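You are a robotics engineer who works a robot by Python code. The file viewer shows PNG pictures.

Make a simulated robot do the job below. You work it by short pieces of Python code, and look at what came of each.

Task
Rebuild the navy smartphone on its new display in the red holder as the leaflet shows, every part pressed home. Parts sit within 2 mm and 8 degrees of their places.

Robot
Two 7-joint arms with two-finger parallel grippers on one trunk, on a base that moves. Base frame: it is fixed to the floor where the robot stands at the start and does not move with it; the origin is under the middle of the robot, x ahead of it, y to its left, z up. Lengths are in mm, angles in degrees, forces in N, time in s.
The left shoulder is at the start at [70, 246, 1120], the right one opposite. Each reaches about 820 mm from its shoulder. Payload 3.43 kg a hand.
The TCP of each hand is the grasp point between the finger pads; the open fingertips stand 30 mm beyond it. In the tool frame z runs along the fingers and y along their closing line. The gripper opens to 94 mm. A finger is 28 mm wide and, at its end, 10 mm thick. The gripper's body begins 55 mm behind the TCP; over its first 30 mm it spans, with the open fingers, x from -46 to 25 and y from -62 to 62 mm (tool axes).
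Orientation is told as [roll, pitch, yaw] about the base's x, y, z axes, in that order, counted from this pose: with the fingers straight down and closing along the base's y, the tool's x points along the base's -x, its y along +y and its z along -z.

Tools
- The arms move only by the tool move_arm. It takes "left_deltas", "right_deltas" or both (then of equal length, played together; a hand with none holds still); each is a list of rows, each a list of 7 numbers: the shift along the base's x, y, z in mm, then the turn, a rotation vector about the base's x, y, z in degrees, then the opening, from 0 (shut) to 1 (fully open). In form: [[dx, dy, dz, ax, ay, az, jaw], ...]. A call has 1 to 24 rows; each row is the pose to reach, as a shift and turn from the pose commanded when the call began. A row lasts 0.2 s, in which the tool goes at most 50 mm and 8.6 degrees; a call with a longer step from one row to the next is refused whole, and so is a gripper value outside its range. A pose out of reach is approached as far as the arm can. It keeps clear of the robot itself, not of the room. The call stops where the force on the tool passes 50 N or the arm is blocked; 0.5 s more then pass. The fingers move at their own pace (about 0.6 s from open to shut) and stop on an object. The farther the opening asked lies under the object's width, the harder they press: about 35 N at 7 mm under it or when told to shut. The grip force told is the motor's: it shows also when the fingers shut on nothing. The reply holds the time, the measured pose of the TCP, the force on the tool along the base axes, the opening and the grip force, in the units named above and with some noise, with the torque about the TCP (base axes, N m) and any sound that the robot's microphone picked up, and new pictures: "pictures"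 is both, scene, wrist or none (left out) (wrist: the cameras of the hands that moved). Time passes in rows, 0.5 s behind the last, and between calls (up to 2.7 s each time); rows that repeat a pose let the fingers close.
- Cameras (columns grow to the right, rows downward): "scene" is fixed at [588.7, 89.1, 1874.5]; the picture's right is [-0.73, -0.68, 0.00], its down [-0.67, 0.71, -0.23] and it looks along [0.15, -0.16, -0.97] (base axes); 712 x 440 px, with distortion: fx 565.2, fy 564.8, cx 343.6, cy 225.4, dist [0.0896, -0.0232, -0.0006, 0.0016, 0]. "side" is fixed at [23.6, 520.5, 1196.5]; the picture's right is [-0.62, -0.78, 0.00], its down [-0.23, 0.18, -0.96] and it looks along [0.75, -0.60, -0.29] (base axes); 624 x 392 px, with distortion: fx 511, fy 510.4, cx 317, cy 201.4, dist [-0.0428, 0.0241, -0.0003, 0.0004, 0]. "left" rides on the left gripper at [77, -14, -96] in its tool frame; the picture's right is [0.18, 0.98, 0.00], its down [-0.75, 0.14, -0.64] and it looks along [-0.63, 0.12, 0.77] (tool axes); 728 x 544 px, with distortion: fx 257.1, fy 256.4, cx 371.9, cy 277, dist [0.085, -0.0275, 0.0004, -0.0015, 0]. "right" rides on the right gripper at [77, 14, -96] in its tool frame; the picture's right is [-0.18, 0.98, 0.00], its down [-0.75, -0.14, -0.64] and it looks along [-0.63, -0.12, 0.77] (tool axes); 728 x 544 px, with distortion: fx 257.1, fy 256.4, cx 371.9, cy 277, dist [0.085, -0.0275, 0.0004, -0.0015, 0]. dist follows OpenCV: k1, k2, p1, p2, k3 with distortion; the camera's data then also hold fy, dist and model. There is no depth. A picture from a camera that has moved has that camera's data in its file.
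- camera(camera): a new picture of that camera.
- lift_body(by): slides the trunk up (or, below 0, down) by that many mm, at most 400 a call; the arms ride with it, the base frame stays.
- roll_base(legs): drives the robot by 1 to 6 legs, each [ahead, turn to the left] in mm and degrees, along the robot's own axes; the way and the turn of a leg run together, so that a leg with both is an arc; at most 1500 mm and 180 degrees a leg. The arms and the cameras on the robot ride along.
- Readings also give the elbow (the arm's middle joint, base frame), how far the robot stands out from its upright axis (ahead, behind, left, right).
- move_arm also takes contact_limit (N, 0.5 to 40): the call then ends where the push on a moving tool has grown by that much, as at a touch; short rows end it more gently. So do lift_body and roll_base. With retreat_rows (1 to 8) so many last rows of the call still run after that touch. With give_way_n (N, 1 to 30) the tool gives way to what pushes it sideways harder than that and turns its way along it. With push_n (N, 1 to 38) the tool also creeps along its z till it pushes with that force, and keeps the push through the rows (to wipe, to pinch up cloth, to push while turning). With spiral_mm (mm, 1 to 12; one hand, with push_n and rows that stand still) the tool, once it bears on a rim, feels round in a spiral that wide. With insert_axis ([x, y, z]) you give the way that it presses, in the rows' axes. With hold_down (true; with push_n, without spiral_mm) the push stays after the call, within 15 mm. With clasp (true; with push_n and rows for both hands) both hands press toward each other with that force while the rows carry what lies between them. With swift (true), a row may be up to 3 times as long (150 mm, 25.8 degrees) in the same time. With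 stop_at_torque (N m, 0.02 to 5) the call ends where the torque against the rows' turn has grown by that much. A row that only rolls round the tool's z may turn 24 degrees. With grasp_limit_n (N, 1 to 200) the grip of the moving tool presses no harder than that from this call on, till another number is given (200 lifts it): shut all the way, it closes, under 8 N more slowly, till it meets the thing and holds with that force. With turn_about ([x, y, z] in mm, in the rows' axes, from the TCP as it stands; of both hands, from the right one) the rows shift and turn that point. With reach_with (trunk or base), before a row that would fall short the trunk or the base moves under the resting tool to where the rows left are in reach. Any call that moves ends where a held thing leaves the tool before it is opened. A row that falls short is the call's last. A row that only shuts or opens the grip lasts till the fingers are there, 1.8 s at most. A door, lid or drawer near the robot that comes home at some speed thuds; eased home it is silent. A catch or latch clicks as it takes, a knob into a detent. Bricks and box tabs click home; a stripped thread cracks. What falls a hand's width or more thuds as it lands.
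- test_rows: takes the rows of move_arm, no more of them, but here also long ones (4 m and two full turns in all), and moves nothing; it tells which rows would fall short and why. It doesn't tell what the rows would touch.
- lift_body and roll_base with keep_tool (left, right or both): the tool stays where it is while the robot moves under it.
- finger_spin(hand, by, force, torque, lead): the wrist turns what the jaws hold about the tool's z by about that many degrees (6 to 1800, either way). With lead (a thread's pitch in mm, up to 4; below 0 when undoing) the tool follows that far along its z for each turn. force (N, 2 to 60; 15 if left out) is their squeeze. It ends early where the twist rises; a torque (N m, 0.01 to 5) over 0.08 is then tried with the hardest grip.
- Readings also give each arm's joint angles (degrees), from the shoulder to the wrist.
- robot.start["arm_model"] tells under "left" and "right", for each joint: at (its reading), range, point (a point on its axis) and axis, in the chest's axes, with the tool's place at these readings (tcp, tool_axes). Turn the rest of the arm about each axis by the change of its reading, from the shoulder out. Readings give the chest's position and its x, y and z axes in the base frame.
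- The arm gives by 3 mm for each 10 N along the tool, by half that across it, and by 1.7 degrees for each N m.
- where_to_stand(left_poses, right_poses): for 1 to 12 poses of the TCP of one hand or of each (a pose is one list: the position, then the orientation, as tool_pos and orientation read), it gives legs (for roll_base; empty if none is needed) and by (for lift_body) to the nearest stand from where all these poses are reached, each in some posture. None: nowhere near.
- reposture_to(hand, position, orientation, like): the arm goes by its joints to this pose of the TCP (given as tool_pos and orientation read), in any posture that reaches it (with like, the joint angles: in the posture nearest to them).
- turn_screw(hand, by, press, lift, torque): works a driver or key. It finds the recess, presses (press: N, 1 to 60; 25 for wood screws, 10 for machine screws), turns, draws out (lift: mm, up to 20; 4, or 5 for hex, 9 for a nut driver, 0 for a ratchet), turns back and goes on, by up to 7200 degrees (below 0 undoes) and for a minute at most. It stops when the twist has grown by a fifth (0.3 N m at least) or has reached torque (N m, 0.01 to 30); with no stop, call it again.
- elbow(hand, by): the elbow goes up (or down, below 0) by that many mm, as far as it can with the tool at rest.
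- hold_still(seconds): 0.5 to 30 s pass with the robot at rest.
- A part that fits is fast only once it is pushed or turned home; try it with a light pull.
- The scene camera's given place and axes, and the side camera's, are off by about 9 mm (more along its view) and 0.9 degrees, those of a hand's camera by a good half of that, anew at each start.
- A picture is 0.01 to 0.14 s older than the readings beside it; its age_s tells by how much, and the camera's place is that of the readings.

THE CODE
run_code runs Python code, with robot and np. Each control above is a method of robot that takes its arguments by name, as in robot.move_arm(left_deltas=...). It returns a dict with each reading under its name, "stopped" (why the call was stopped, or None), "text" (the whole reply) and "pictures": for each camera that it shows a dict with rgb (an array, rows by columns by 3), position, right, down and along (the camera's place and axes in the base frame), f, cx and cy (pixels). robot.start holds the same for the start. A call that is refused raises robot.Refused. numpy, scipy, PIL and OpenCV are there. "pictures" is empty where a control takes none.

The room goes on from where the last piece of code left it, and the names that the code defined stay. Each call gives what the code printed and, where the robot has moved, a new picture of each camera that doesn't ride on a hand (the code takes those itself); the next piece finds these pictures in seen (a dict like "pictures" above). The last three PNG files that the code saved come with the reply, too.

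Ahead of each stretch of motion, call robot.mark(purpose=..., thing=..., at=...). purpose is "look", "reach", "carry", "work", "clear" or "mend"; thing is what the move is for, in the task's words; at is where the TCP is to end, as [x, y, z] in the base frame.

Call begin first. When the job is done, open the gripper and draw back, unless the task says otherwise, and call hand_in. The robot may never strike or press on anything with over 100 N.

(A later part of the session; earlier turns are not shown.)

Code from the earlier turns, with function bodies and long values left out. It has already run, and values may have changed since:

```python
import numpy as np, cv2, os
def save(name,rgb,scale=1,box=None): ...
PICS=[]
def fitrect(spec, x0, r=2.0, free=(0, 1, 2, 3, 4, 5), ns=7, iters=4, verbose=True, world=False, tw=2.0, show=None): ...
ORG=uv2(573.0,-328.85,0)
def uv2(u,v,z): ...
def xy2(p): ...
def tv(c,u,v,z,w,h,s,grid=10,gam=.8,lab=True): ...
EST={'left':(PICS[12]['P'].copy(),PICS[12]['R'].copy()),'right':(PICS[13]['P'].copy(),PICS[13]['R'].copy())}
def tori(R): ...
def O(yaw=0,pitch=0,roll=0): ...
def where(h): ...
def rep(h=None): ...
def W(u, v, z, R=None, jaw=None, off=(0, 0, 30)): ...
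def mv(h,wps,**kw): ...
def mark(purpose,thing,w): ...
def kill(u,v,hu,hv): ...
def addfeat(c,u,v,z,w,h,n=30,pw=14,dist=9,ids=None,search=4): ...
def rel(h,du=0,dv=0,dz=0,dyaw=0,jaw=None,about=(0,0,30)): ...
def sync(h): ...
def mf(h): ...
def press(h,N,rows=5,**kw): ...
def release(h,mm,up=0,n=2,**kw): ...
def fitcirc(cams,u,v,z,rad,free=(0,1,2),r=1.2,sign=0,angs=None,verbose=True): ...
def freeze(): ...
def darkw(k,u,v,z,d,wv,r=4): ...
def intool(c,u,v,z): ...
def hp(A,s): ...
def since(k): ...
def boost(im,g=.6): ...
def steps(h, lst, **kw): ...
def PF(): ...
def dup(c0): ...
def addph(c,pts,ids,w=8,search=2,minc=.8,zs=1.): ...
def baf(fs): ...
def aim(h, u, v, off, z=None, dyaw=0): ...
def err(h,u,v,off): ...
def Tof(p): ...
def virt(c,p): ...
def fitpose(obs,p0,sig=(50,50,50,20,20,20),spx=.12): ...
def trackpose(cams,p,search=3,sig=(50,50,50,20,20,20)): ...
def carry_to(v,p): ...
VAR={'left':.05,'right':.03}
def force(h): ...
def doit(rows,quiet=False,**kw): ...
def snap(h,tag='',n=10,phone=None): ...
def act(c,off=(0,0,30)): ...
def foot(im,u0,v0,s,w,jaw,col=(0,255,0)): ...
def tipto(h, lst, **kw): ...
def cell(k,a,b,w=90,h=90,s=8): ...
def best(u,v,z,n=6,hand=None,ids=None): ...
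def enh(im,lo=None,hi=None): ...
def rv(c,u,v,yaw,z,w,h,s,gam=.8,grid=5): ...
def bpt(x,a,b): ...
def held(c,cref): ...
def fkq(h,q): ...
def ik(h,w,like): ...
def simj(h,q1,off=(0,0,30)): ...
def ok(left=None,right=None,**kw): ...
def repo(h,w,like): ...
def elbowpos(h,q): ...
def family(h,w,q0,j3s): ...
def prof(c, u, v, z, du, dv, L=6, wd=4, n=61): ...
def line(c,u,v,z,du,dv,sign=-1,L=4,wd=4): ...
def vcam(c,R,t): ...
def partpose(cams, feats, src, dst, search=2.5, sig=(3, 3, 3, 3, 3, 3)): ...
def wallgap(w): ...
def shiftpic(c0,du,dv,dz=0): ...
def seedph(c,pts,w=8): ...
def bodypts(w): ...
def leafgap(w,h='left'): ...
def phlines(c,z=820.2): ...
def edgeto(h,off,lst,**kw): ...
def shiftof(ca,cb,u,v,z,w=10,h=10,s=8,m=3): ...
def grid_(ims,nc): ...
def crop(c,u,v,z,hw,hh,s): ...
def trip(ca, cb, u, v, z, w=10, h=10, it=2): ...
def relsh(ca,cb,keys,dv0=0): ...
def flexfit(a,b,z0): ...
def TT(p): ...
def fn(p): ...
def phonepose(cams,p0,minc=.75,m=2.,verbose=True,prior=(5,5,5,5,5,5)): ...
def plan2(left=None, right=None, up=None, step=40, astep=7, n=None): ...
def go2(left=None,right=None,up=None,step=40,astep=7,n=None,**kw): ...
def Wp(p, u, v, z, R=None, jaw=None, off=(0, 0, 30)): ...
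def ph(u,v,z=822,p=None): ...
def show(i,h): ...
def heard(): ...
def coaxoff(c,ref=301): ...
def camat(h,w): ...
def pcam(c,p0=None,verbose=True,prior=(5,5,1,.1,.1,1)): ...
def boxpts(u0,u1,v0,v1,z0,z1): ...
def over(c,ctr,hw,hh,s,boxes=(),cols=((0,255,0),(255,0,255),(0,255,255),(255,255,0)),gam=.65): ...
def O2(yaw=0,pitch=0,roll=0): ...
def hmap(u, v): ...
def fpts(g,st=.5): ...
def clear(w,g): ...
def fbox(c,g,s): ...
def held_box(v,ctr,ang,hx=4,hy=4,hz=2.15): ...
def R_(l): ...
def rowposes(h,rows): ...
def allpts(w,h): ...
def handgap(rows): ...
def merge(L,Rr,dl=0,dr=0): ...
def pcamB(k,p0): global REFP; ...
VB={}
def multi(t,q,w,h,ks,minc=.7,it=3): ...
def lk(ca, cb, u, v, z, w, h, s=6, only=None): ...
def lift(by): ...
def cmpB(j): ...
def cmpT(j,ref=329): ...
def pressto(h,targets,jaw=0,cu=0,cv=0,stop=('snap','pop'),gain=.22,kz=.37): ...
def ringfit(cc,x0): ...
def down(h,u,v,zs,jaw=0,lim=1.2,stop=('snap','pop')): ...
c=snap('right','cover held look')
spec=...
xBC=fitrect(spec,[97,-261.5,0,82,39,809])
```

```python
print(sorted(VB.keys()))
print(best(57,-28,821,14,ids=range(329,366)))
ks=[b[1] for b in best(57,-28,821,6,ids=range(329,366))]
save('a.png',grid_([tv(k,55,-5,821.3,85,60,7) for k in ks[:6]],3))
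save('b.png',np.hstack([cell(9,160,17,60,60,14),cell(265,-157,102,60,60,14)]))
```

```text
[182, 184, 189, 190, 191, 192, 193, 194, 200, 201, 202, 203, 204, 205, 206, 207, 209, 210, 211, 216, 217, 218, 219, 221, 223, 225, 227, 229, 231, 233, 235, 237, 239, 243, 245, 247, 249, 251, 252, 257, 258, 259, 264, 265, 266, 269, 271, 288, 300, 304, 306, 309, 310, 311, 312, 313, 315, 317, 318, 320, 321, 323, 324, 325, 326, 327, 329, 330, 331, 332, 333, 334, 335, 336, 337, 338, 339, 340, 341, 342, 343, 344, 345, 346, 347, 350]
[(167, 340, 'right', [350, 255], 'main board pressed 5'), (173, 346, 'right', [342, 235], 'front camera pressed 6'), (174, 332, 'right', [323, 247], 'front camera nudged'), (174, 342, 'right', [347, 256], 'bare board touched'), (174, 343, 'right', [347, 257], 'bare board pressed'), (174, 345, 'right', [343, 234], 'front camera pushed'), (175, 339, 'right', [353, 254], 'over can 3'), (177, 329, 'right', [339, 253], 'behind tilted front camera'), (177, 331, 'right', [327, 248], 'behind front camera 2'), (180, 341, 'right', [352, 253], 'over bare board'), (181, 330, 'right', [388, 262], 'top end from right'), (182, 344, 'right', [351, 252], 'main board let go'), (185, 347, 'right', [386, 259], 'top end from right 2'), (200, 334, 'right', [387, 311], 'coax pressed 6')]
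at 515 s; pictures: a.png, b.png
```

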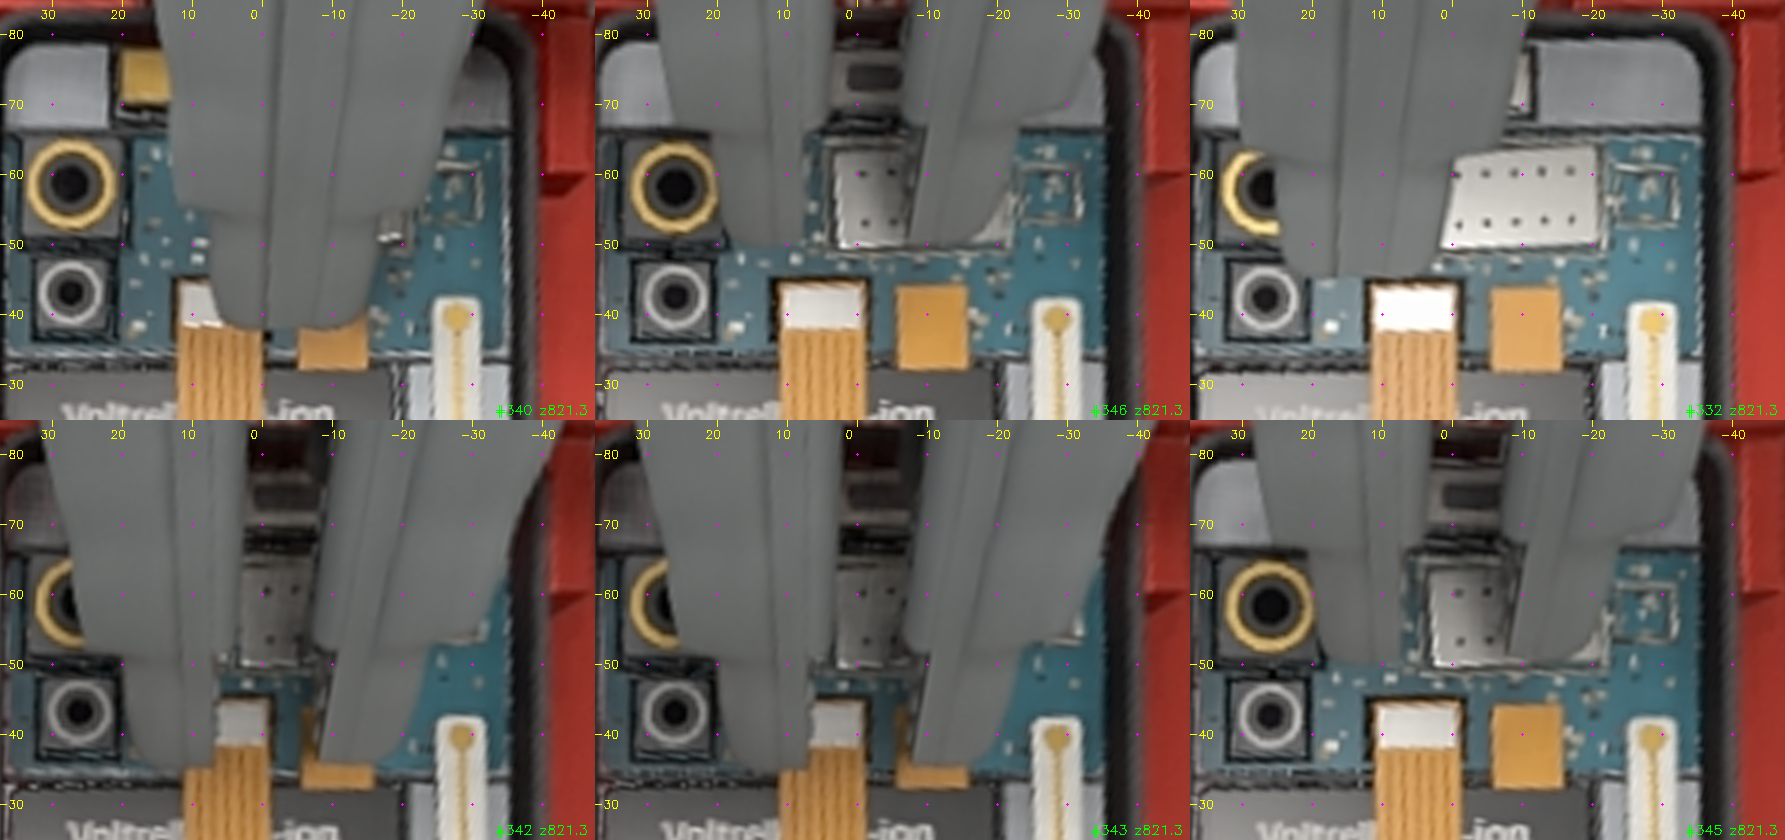

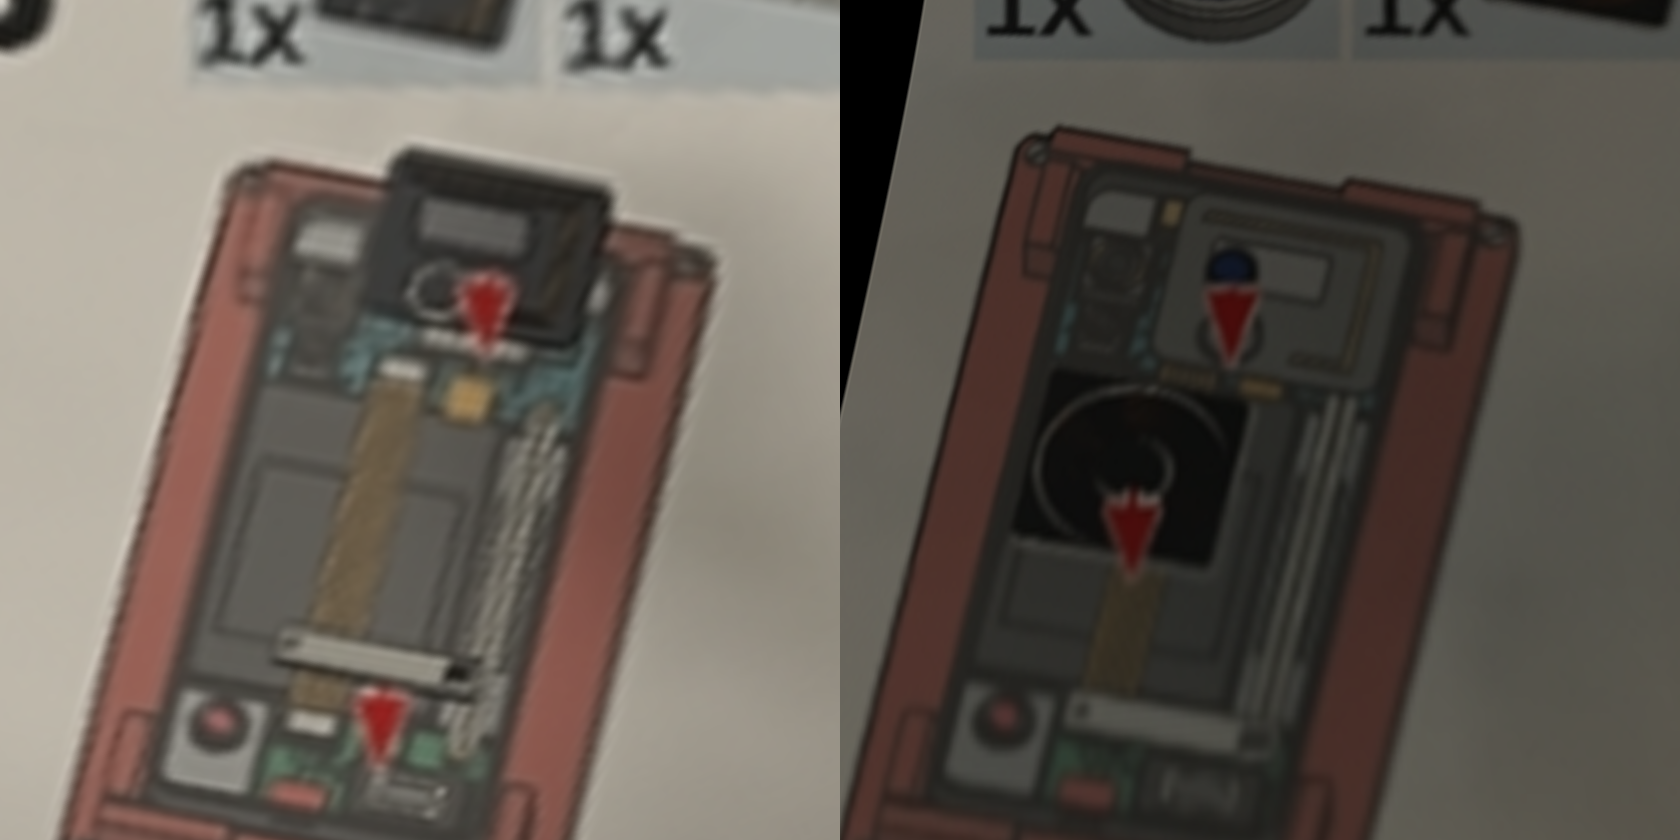

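```python
wl=W(-15,105,862,O(-90),0)
wr0=W(125,-85,842,O(0),0); wr=W(57.8,-10.8,838,O(0),0)
rows=plan2(left=[wl],right=[wr0,wr],up={'right':22})
print({k:len(v) for k,v in rows.items()},handgap(rows)); print(robot.test_rows(**rows)['text'])
print(np.round(rows['left_deltas'],1)); print(np.round(rows['right_deltas'],1))
print([leafgap(w,'right') for w in rowposes('right',rows)])
```

```text
{'left_deltas': 9, 'right_deltas': 9} [58, 58, 59, 50, 29, 31, 27, 10, 17]
every row is in reach
[[  0.    0.    0.    0.    0.    0.    0. ]
 [  0.    0.    0.    0.    0.    0.    0. ]
 [  0.    0.    0.    0.    0.    0.    0. ]
 [  0.7   9.8   1.1   0.    0.   -0.    0. ]
 [  2.8  37.5   4.    0.    0.   -0.    0. ]
 [  5.2  68.7   7.4   0.1   0.   -0.    0. ]
 [  7.6 100.   10.8   0.1   0.   -0.    0. ]
 [  9.7 127.7  13.8   0.1   0.1  -0.    0. ]
 [ 10.4 137.5  14.8   0.1   0.1  -0.    0. ]]
[[   0.     0.     8.8    0.     0.     0.     0. ]
 [   0.     0.    18.7    0.     0.     0.     0. ]
 [   0.     0.    22.     0.     0.     0.     0. ]
 [  -7.8    4.5   25.6   -0.    -0.     0.     0. ]
 [ -29.8   17.5   35.4   -0.2   -0.     0.     0. ]
 [ -56.7   32.9   34.1   -0.2   -0.     0.     0. ]
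 [ -83.5   48.3   32.9   -0.2   -0.     0.     0. ]
 [-107.3   61.9   31.8   -0.2   -0.     0.     0. ]
 [-115.7   66.8   31.4   -0.2   -0.     0.     0. ]]
[(60.6, 900.2), (65.5, 910.1), (67.2, 913.4), (74.2, 917.0), (93.8, 927.0), (111.2, 925.7), (128.5, 924.5), (143.9, 923.4), (149.4, 923.0)]
at 515 s; pictures: scene, side
```

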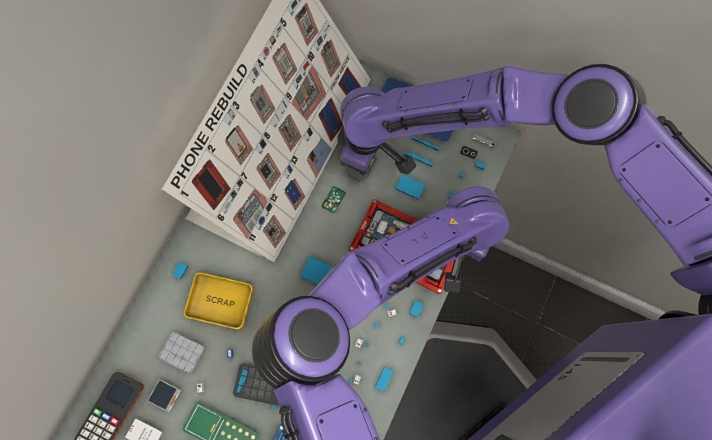

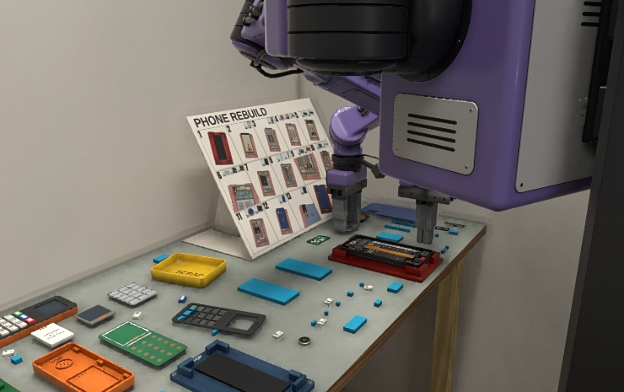

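```python
wl=W(-5,150,865,O(-90),0)
Lr=plan2(left=[wl])['left_deltas']; Rr=plan2(right=[wr0,wr],up={'right':22})['right_deltas']
rows=merge(Lr,Rr,0,0); g=handgap(rows); print(len(rows['left_deltas']),g); t=robot.test_rows(**rows)['text']; print(t)
if min(g)>35 and 'every row' in t:
    mark('carry','grey cover',wr); r=doit(rows); print(heard())
    c=snap('right','cover over seat'); cl=snap('left','cover from left')
    save('a.png',c['rgb'],2); save('b.png',cl['rgb'],2)
```

```text
9 [57, 65, 86, 106, 104, 96, 80, 62, 53]
every row is in reach
left tip [ -5.19 149.87 865.07] ori [  0.02   0.03 -90.  ] | read tip [ -5.69 149.54 865.29] F [-0.9 -1.1  0.4] T [ 0.02 -0.01  0.01] open 0.6 grip 0.0 q [101, 24, 55, 124, -80, -70, 54] elb [132, 399, 1261]
  t 516.8 stopped: None chest z 1227.1 ["left joints allow a turn about the tool's z of: [230.0, -120.0]", "right joints allow a turn about the tool's z of: [160.0, -240.0]"]
right tip [ 58.1  -11.03 838.09] ori [ 0.01 -0.02 -0.01] | read tip [ 59.62 -12.19 838.55] F [-1.  -0.1 -0.5] T [-0.03 -0.01  0.03] open 50.3 grip 9.1 q [104, 14, 45, 96, -63, -56, 62] elb [-135, -175, 1278]
  t 516.8 stopped: None chest z 1227.1 ["left joints allow a turn about the tool's z of: [230.0, -120.0]", "right joints allow a turn about the tool's z of: [160.0, -240.0]"]
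[]
pic 366 right cover over seat table feat 4 med 0.08 d [-0.27 -0.03 -0.55] [ 0.02  0.03 -0.02] vs est [ 1.24 -0.92 -0.36]
   tip [ 59.39 -11.89 837.73] ori [ 0.12 -0.13 -0.07]
   cmd tip [ 58.91 -11.61 837.86] ori [ 0.04 -0.05 -0.02] g 0.64
pic 367 left cover from left table feat 30 med 0.11 d [-0.19  0.06 -0.27] [-0.02 -0.01 -0.04] vs est [-0.72 -0.58 -0.08]
   tip [ -5.82 149.36 865.  ] ori [  0.18   0.16 -90.05]
   cmd tip [ -5.78 149.39 865.01] ori [  0.07   0.07 -90.02] g 0.85
at 517 s; pictures: scene, side, a.png, b.png
```

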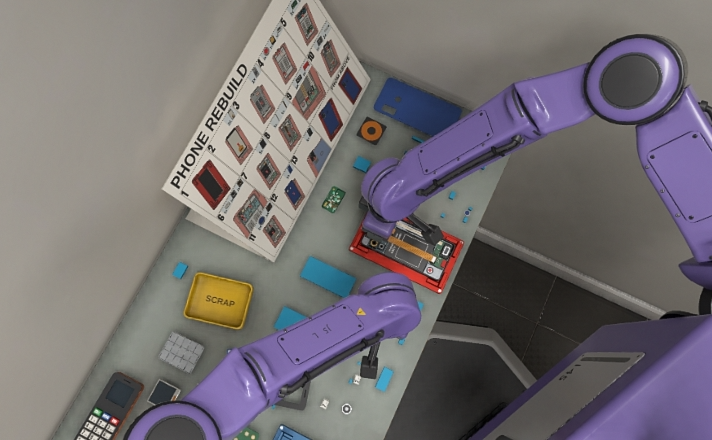

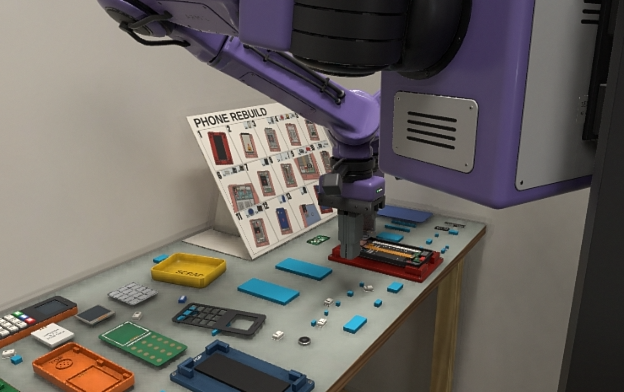

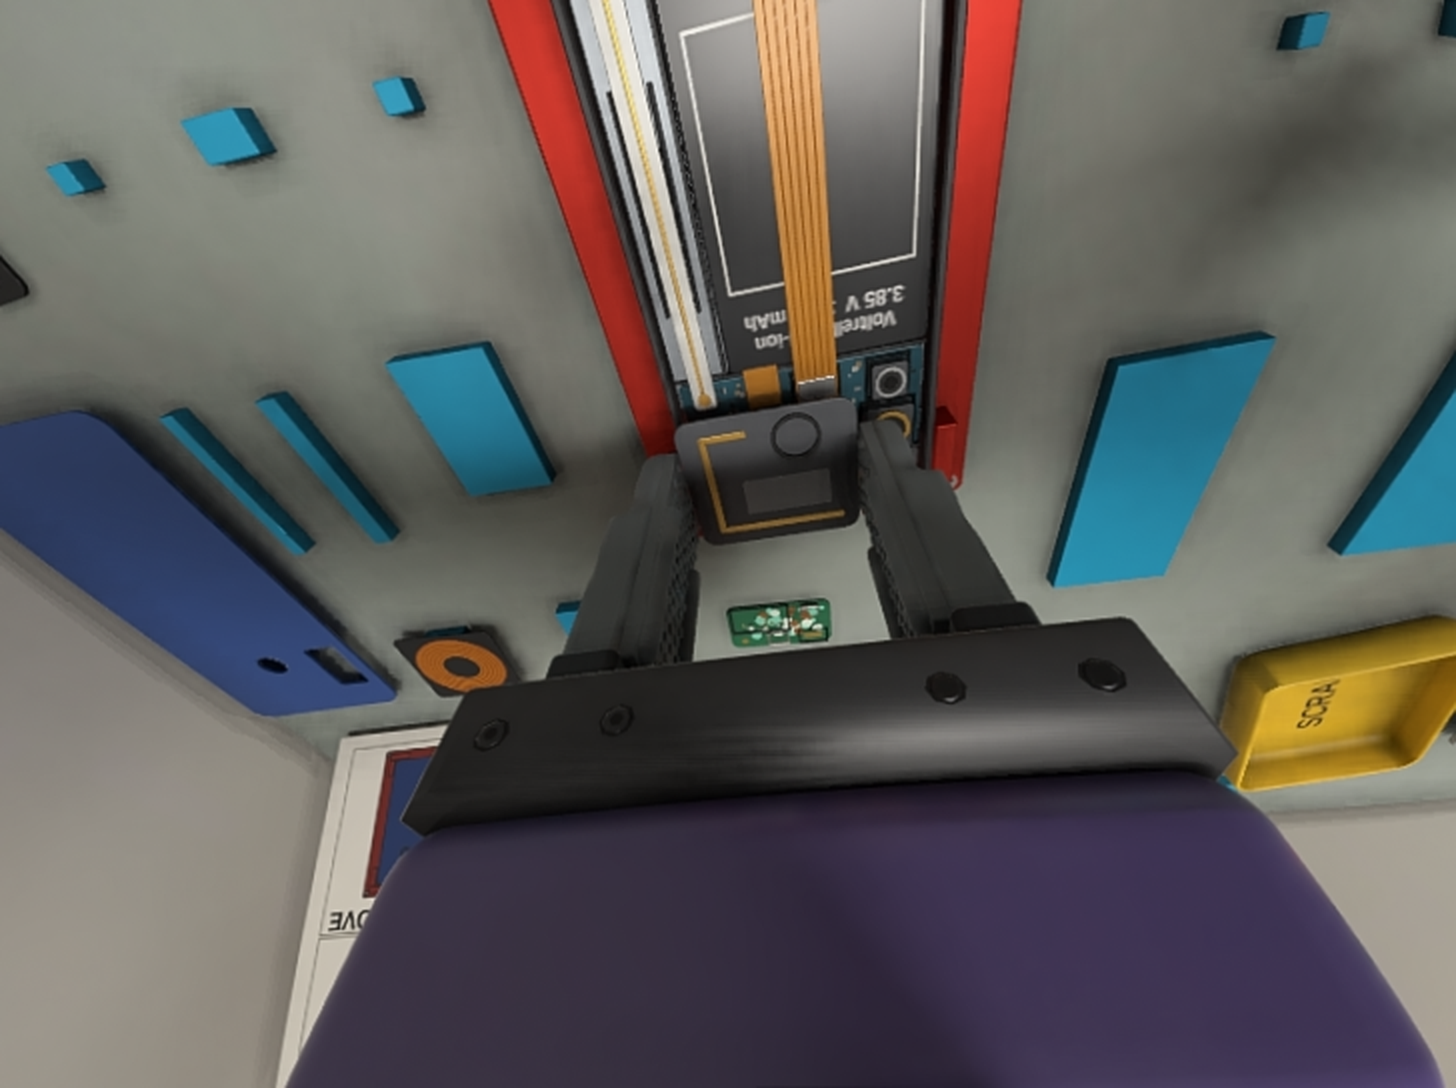

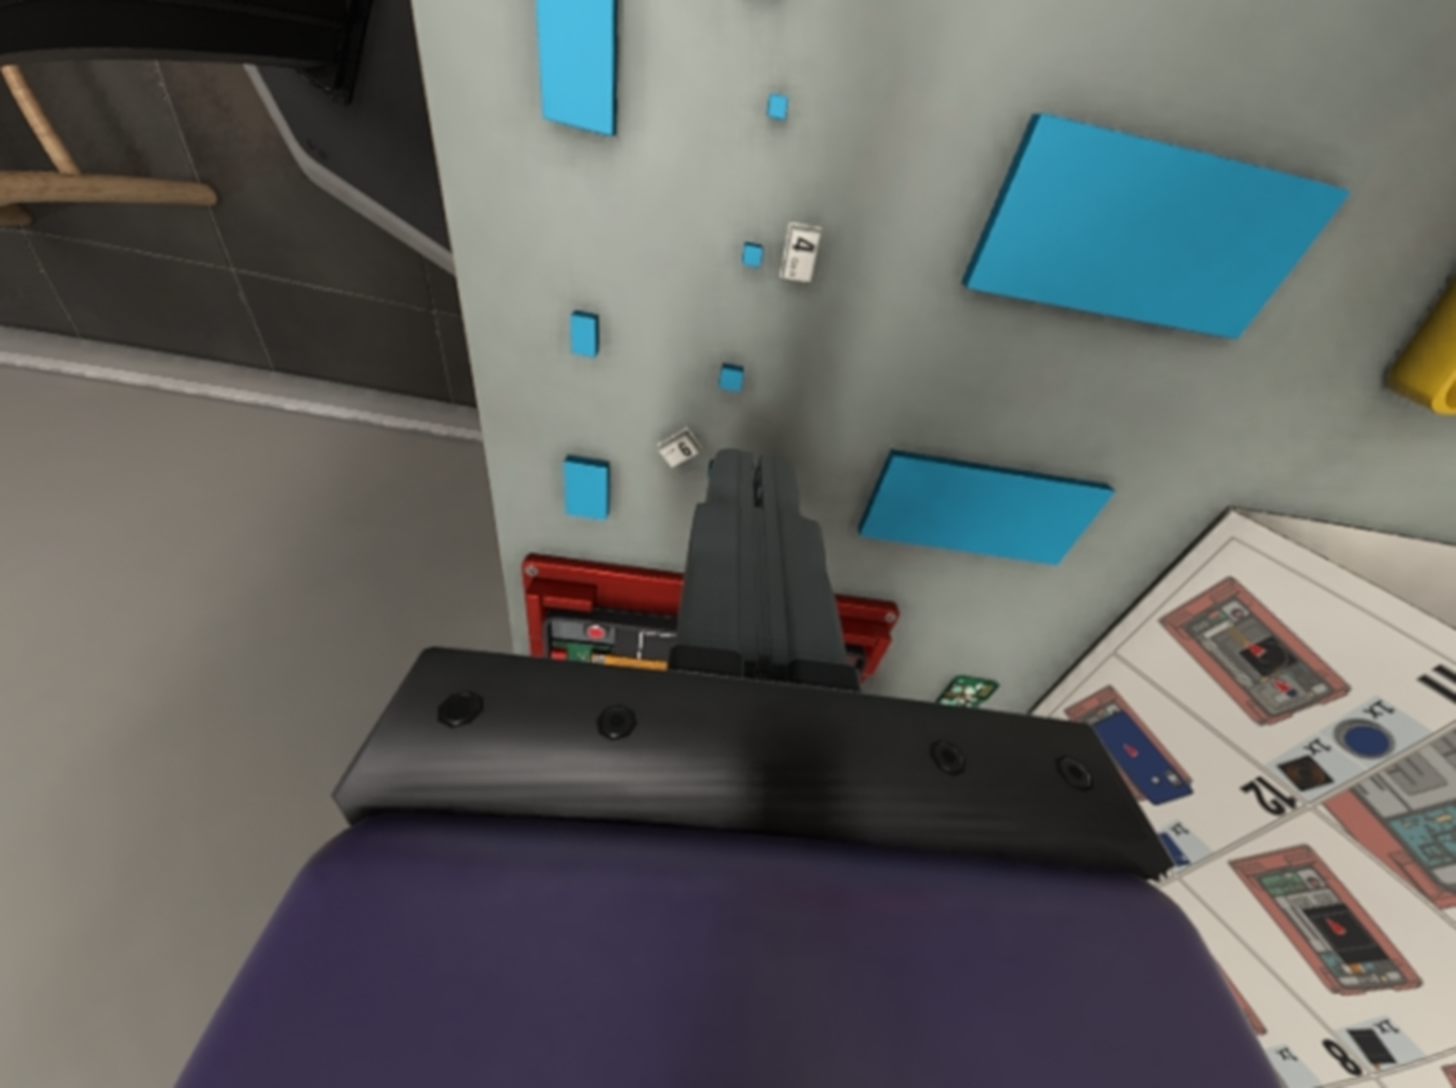

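```python
V,p=pcamB(366,[0.8,-0.2,821.9,0,0,0]); VB[366]=V; print(np.round(p,2))
tipV=act(V); print('tip in ref',tipV, tori(V['R']))
cmpT(366)
zc=tipV[2]+2.64
xc=fitrect([(V,'B',-18,18,0),(V,'T',-18,18,0),(V,'L',-17,-13,0),(V,'R',-17,-13,0)],[tipV[0]-.5,tipV[1]+.2,0,21.9,25.25,zc],free=(0,1,2,3,4))
xr=fitcirc([V],tipV[0]-13.2,tipV[1]+8.7,zc,7.1)
save('a.png',np.hstack([tv(V,52,-5,zc,90,70,9),tv(V,40,-5,821,90,70,9)]))
```

```text
phone [  0.71  -0.73 822.18   0.     0.    -0.38] n 5 rms px 0.09 []
[  0.71  -0.73 822.18   0.     0.    -0.38]
tip in ref [ 58.76 -10.78 837.55] [ 0.12 -0.13  0.31]
366 silver -0.21, 0.13| gold      -     | sf      -     | comp1 -0.20, 0.12| cxF -0.01, 0.26| cxN      -     | flexN      -     | subf      -     | ribe  0.24, 0.05|
u 58.06 v -10.48 yaw 0.57 L 43.98 W 50.88 z 840.19 | 366B 0.02~0.08 366T -0.02~0.09 366L 0.03~0.06 366R 0.01~0.06
circle u 44.44 v -2.15 D 12.61 z 840.19 rms 0.26 n 24
at 517 s; pictures: a.png
```

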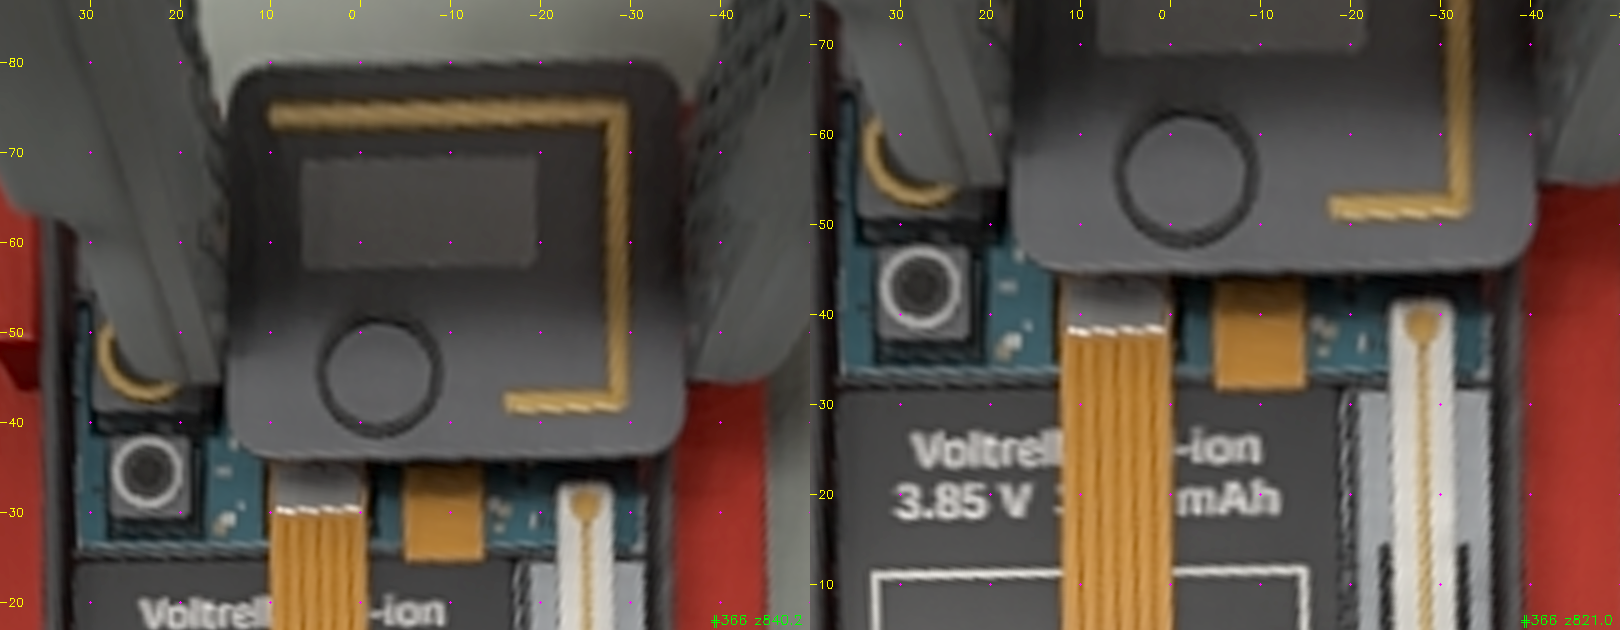

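```python
for k in (344,345,346,347,332,331,330,329):
    V_=VB[k]
    try:
        a=line(V_,53.0,-27.6,821.4,1,0,sign=1,L=2,wd=4); b=line(V_,61.0,-27.6,821.4,1,0,sign=1,L=2,wd=4); c_=line(V_,57,-23.6,821.4,0,1,sign=1,L=1.6,wd=4); d=line(V_,57,-31.6,821.4,0,1,sign=1,L=2,wd=4)
        print(k,a[0],b[0],c_[1],d[1],'ctr',round((a[0]+b[0])/2,2),round((c_[1]+d[1])/2,2), xy2(V_['position']).round(0))
    except Exception as e: print(k,e)
save('a.png',grid_([tv(VB[k],60,-25,821.4,36,50,12) for k in (345,346,347,330)],4))
ks=[k for k in VB if k>=300]
x=fitrect([(VB[347],'T',-28,28,0),(VB[347],'R',20,55,0),(VB[330],'R',20,55,0),(VB[330],'T',-28,28,0),(VB[366],'L',-10,40,0),(VB[366],'R',-10,40,0)],[0,0,0,81.5,38.65,826.6],free=(0,1,2),r=1.0)
save('b.png',grid_([tv(VB[k],50,0,826.6,100,80,7) for k in (347,330,366,350)],2))
print(held); H=held(PICS[366],360)
print([shiftof(PICS[360],H,*q,12,12) for q in ((134.2,-100.8,809.1),(131,-127,809.1),(163,-127,809.1),(163,-91,809.1))])
```

```text
344 52.65 61.23 -23.67 -31.34 ctr 56.94 -27.51 [ 10.  35. 985.]
345 52.78 62.0 -23.77 -31.23 ctr 57.39 -27.5 [ 25.  36. 979.]
346 53.28 61.48 -23.89 -31.16 ctr 57.38 -27.52 [ 24.  36. 978.]
347 52.36 60.45 -23.53 -31.36 ctr 56.41 -27.45 [-13. -19. 992.]
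332 52.98 60.01 -23.09 -31.4 ctr 56.49 -27.24 [ 36.  20. 986.]
331 52.99 60.23 -23.4 -31.35 ctr 56.61 -27.38 [ 34.  19. 989.]
330 53.04 60.98 -23.69 -30.61 ctr 57.01 -27.15 [ -8. -26. 989.]
329 52.2 60.01 -23.29 -31.48 ctr 56.11 -27.38 [ 14.  12. 988.]
u -0.65 v 0.56 yaw 0.38 L 163.00 W 77.30 z 826.60 | 347T -0.04~0.29 347R -0.11~0.25 330R 0.52~0.28 330T -0.01~0.28 366L 0.06~0.08 366R 0.05~0.06
<function held at 0x7fd459bd20c0>
[[-0.05, -0.02, 0.95], [-0.0, -0.02, 0.98], [-0.1, 0.02, 0.98], [-0.11, -0.06, 0.98]]
at 517 s; pictures: a.png, b.png
```

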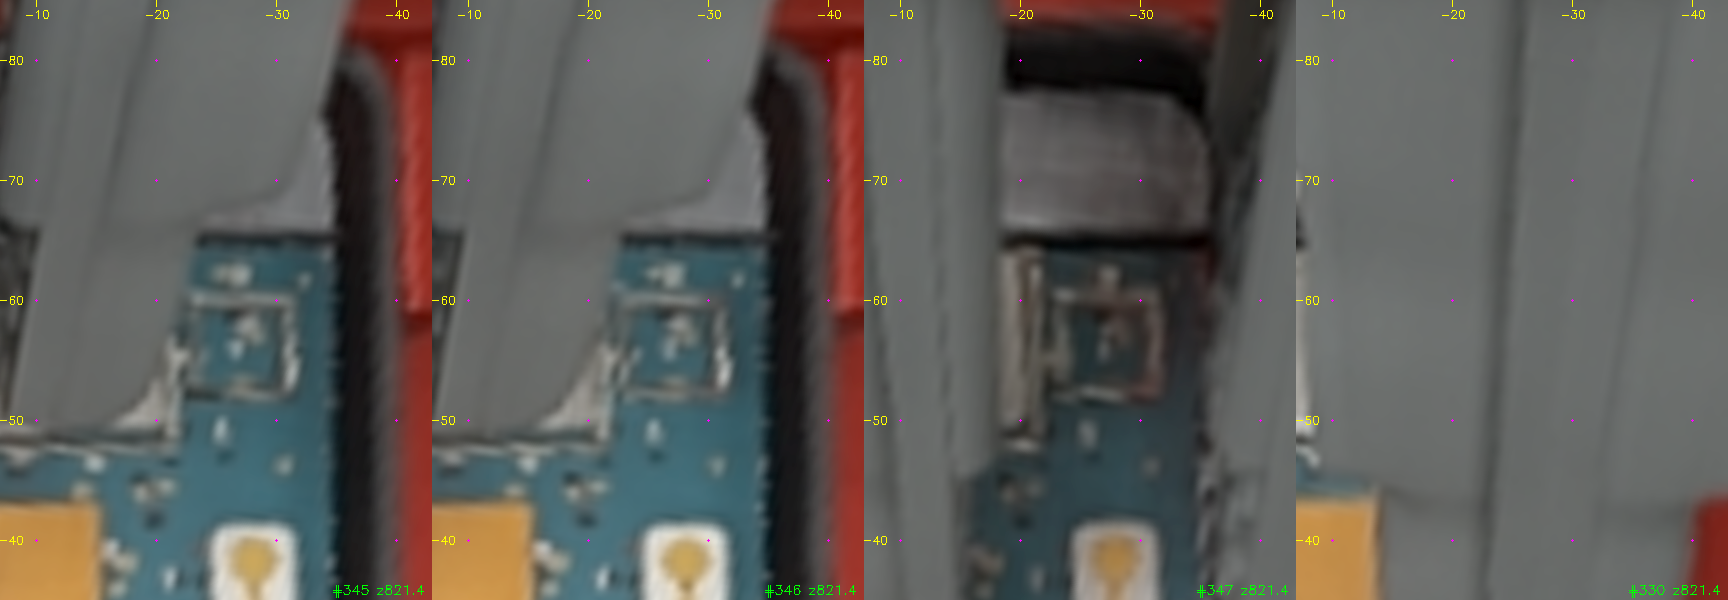

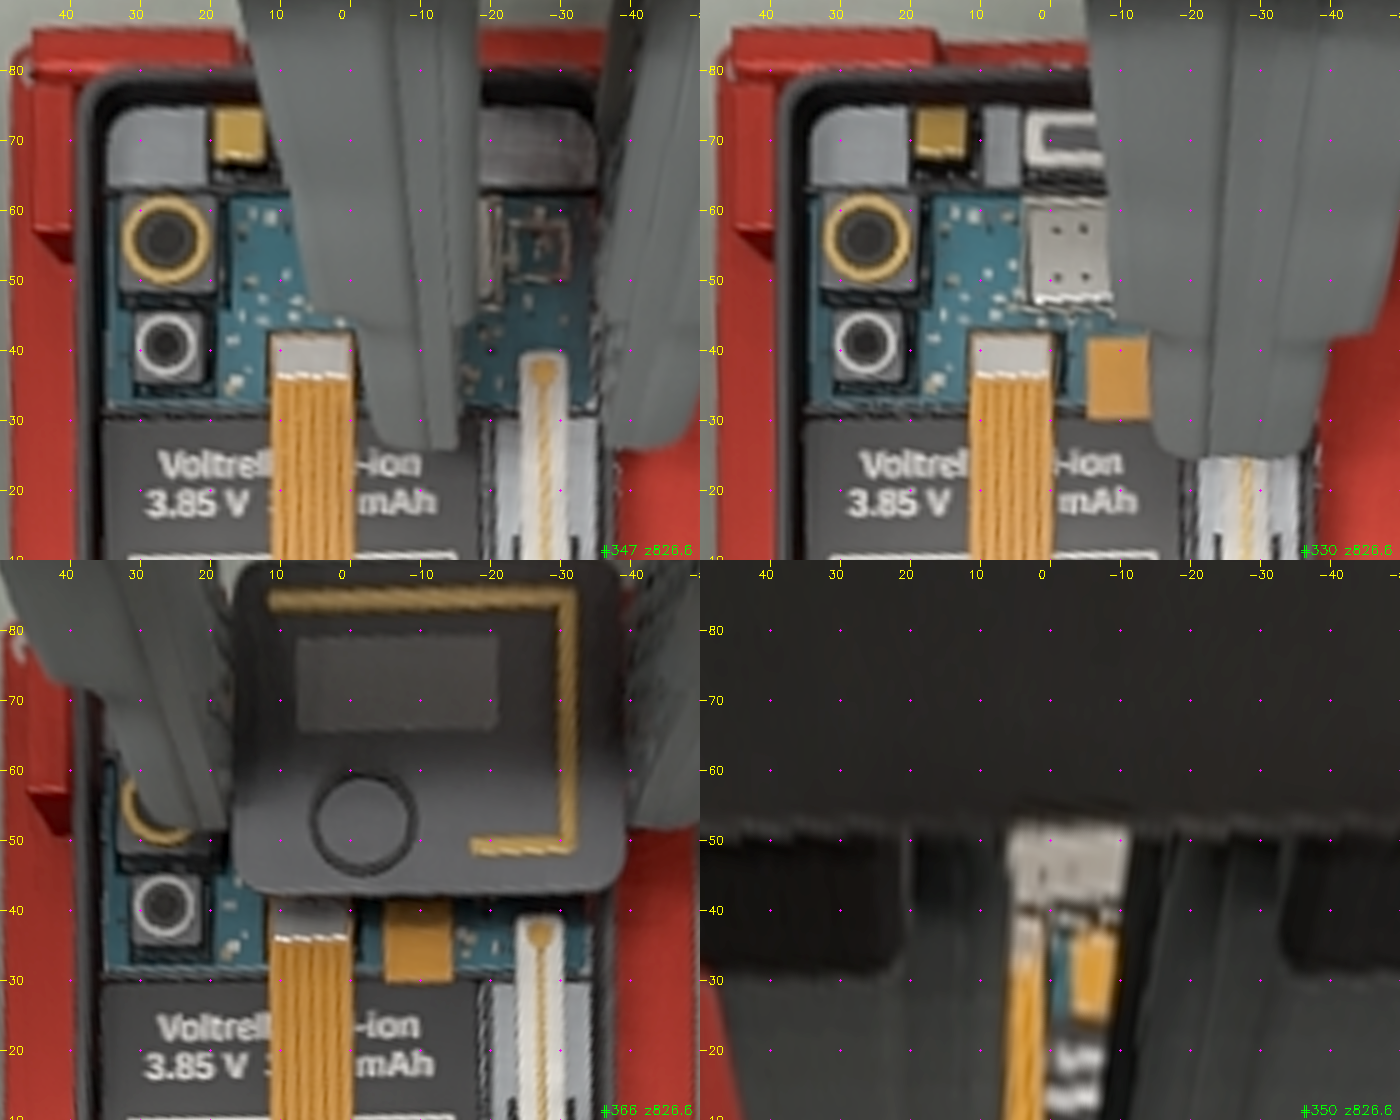

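```python
for k in (366,347,330,345,346):
    print(k,end=' '); fitcirc([VB[k]],42.2,26.5,825.7,4.2,r=.8,sign=-1)
for k in (347,330):
    print(k,end=' '); fitcirc([VB[k]],56.5,26.5,825.8,6.3,r=.8,sign=-1)
def refmove(V,c,du,dv):
    # shift given in the phone's ref frame -> table frame
    R=c['R']@V['R'].T; return xy2(R@(uv2(du,dv,0)-ORG)+ORG)[:2]
c=PICS[366]; d=refmove(V,c,56.3-57.9,-10.0+10.48); t=act(c); print(d,t)
EST['right']=(c['P'].copy(),c['R'].copy()); VAR['right']=.1
tgt=t[:2]+d
mark('carry','grey cover',W(tgt[0],tgt[1],826.0))
tipto('right',[(tgt[0],tgt[1],834,0),(tgt[0],tgt[1],830.5,0),(tgt[0],tgt[1],829.5,0)],quiet=True); rep('right')
def coverin(tag):
    c=snap('right',tag); V,p=pcamB(c['id'],[0.71,-0.73,822.18,0,0,-.38]); VB[c['id']]=V; tipV=act(V); zc=tipV[2]+2.7; print('tip in ref',tipV,tori(V['R']))
    xc=fitrect([(V,'B',-18,18,0),(V,'T',-18,18,0),(V,'L',-17,-13,0),(V,'R',-17,-13,0)],[tipV[0]-.7,tipV[1]+.3,0.5,21.9,25.25,zc],free=(0,1,2,3,4))
    fitcirc([V],42.2,26.5,825.7,4.2,r=.8,sign=-1); cmpT(c['id'])
    save('a.png',np.hstack([tv(V,52,-5,zc,90,70,9),tv(V,40,-5,826.6,90,70,9)])); return c,V,xc
c,V,xc=coverin('cover low')
```

```text
366 circle u 41.01 v 26.72 D 8.87 z 825.70 rms 0.06 n 24
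347 circle u 41.07 v 26.53 D 8.92 z 825.70 rms 0.09 n 24
330 circle u 41.32 v 26.63 D 8.89 z 825.70 rms 0.06 n 24
345 circle u 40.88 v 26.43 D 8.88 z 825.70 rms 0.08 n 24
346 circle u 40.89 v 26.42 D 8.87 z 825.70 rms 0.08 n 24
347 circle u 56.14 v 26.57 D 12.20 z 825.80 rms 0.09 n 24
330 circle u 56.36 v 26.48 D 12.16 z 825.80 rms 0.07 n 24
[-1.6   0.49] [ 59.39 -11.89 837.73]
right tip [ 57.77 -11.36 829.53] ori [ 0.13 -0.12 -0.06] | read tip [ 57.53 -10.99 829.86] F [ 0.7  0.2 -0.3] T [0. 0. 0.] open 50.3 grip 9.4 q [103, 13, 45, 96, -64, -55, 62] elb [-134, -177, 1272]
  t 517.8 stopped: None chest z 1227.1 ["right joints allow a turn about the tool's z of: [160.0, -240.0]"]
pic 368 right cover low table feat 4 med 0.04 d [-0.25 -0.18 -0.23] [ 0.01  0.01 -0.02] vs est [-0.43  0.12  0.1 ]
   tip [ 57.3  -11.2  829.63] ori [ 0.21 -0.06 -0.08]
   cmd tip [ 57.55 -11.3  829.58] ori [ 0.15 -0.1  -0.07] g 0.48
phone [  0.43  -0.83 822.19   0.     0.    -0.31] n 5 rms px 0.07 []
tip in ref [ 56.93 -10.07 829.43] [ 0.22 -0.06  0.23]
u 56.17 v -9.62 yaw 0.98 L 43.97 W 50.75 z 832.13 | 368B -0.03~0.38 368T -0.02~0.11 368L 0.01~0.08 368R 0.01~0.04
circle u 40.98 v 26.63 D 8.92 z 825.70 rms 0.09 n 24
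368 silver -0.26, 0.10| gold      -     | sf      -     | comp1      -     | cxF      -     | cxN      -     | flexN      -     | subf      -     | ribe  0.20, 0.03|
at 518 s; pictures: scene, side, a.png
```

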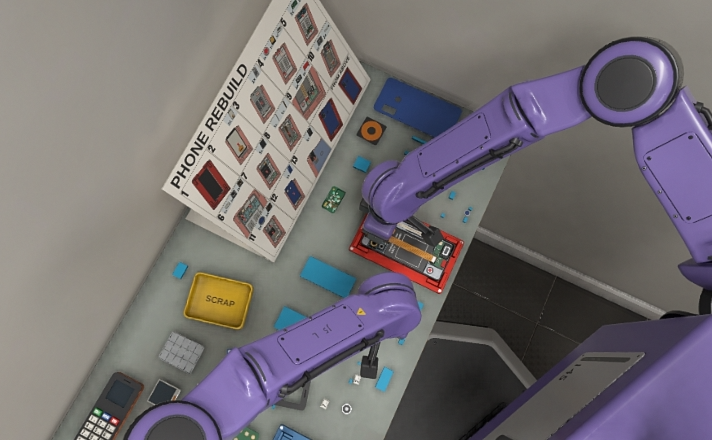

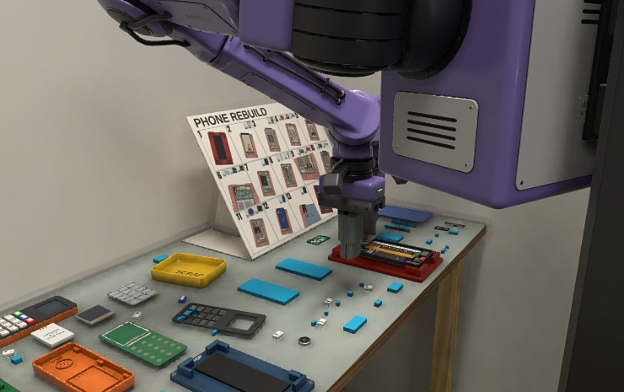

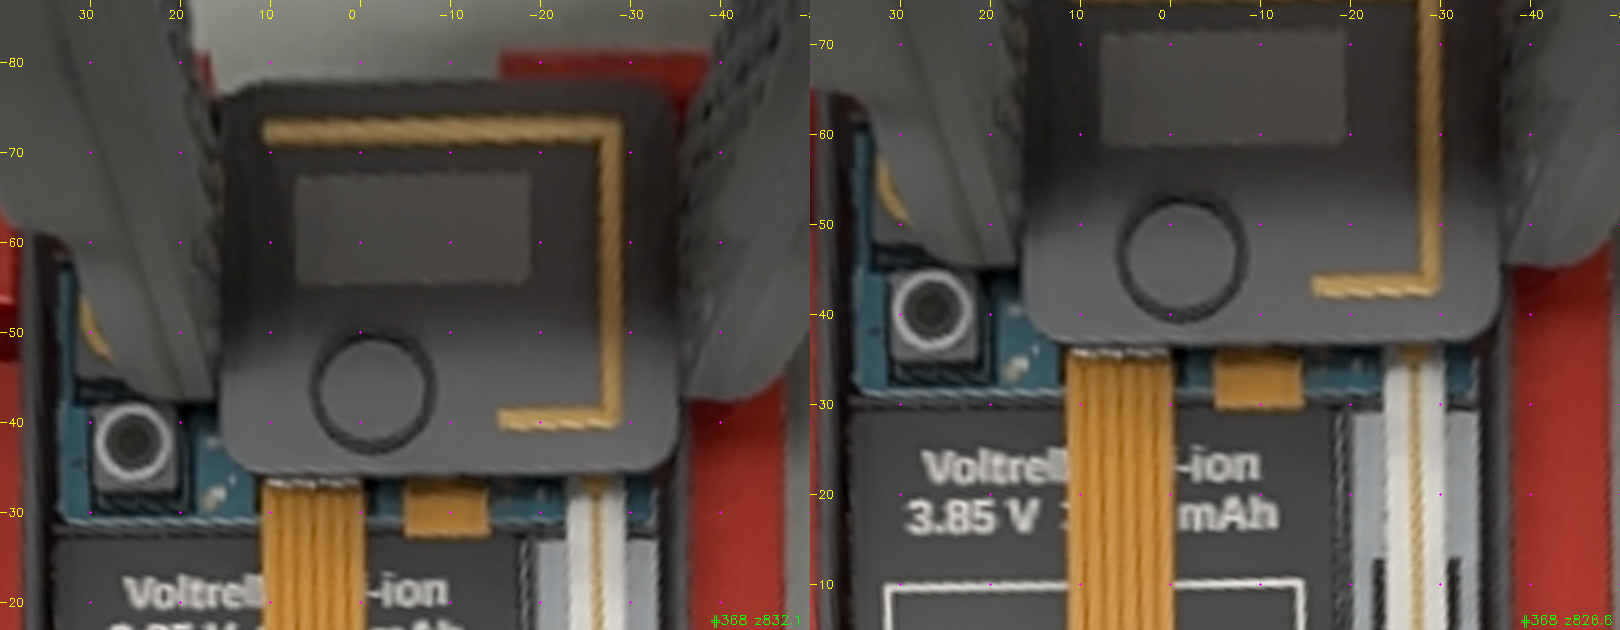

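```python
t=act(c); EST['right']=(c['P'].copy(),c['R'].copy()); VAR['right']=.1
tu,tv_=t[0],t[1]-.35
tipto('right',[(tu,tv_,827.8,0)]+[(tu,tv_,826.5,0)]*3,quiet=True); print(where('right'),mf('right'),heard())
c,V,xc=coverin('cover lowest')
```

```text
tip [ 57.29 -11.56 826.55] ori [ 0.21 -0.06 -0.07] [ 0.38 -0.12  0.07] []
pic 369 right cover lowest table feat 4 med 0.07 d [-0.24 -0.03 -0.33] [ 0.01  0.02 -0.01] vs est [-0.39 -0.14 -0.03]
   tip [ 56.88 -11.69 826.52] ori [ 0.24 -0.03 -0.09]
   cmd tip [ 57.09 -11.63 826.54] ori [ 0.22 -0.05 -0.08] g 0.48
phone [  0.65  -0.66 822.37   0.     0.    -0.35] n 5 rms px 0.07 []
tip in ref [ 56.3  -10.69 826.15] [ 0.24 -0.03  0.26]
u 56.34 v -10.42 yaw 0.32 L 45.08 W 50.69 z 828.85 | 369B -0.02~0.10 369T -0.01~0.06 369L -0.00~0.05 369R -0.00~0.03
circle u 40.98 v 26.66 D 8.82 z 825.70 rms 0.11 n 24
369 silver -0.25, 0.11| gold      -     | sf      -     | comp1      -     | cxF      -     | cxN      -     | flexN      -     | subf      -     | ribe  0.15, 0.03|
at 519 s; pictures: scene, side, a.png
```

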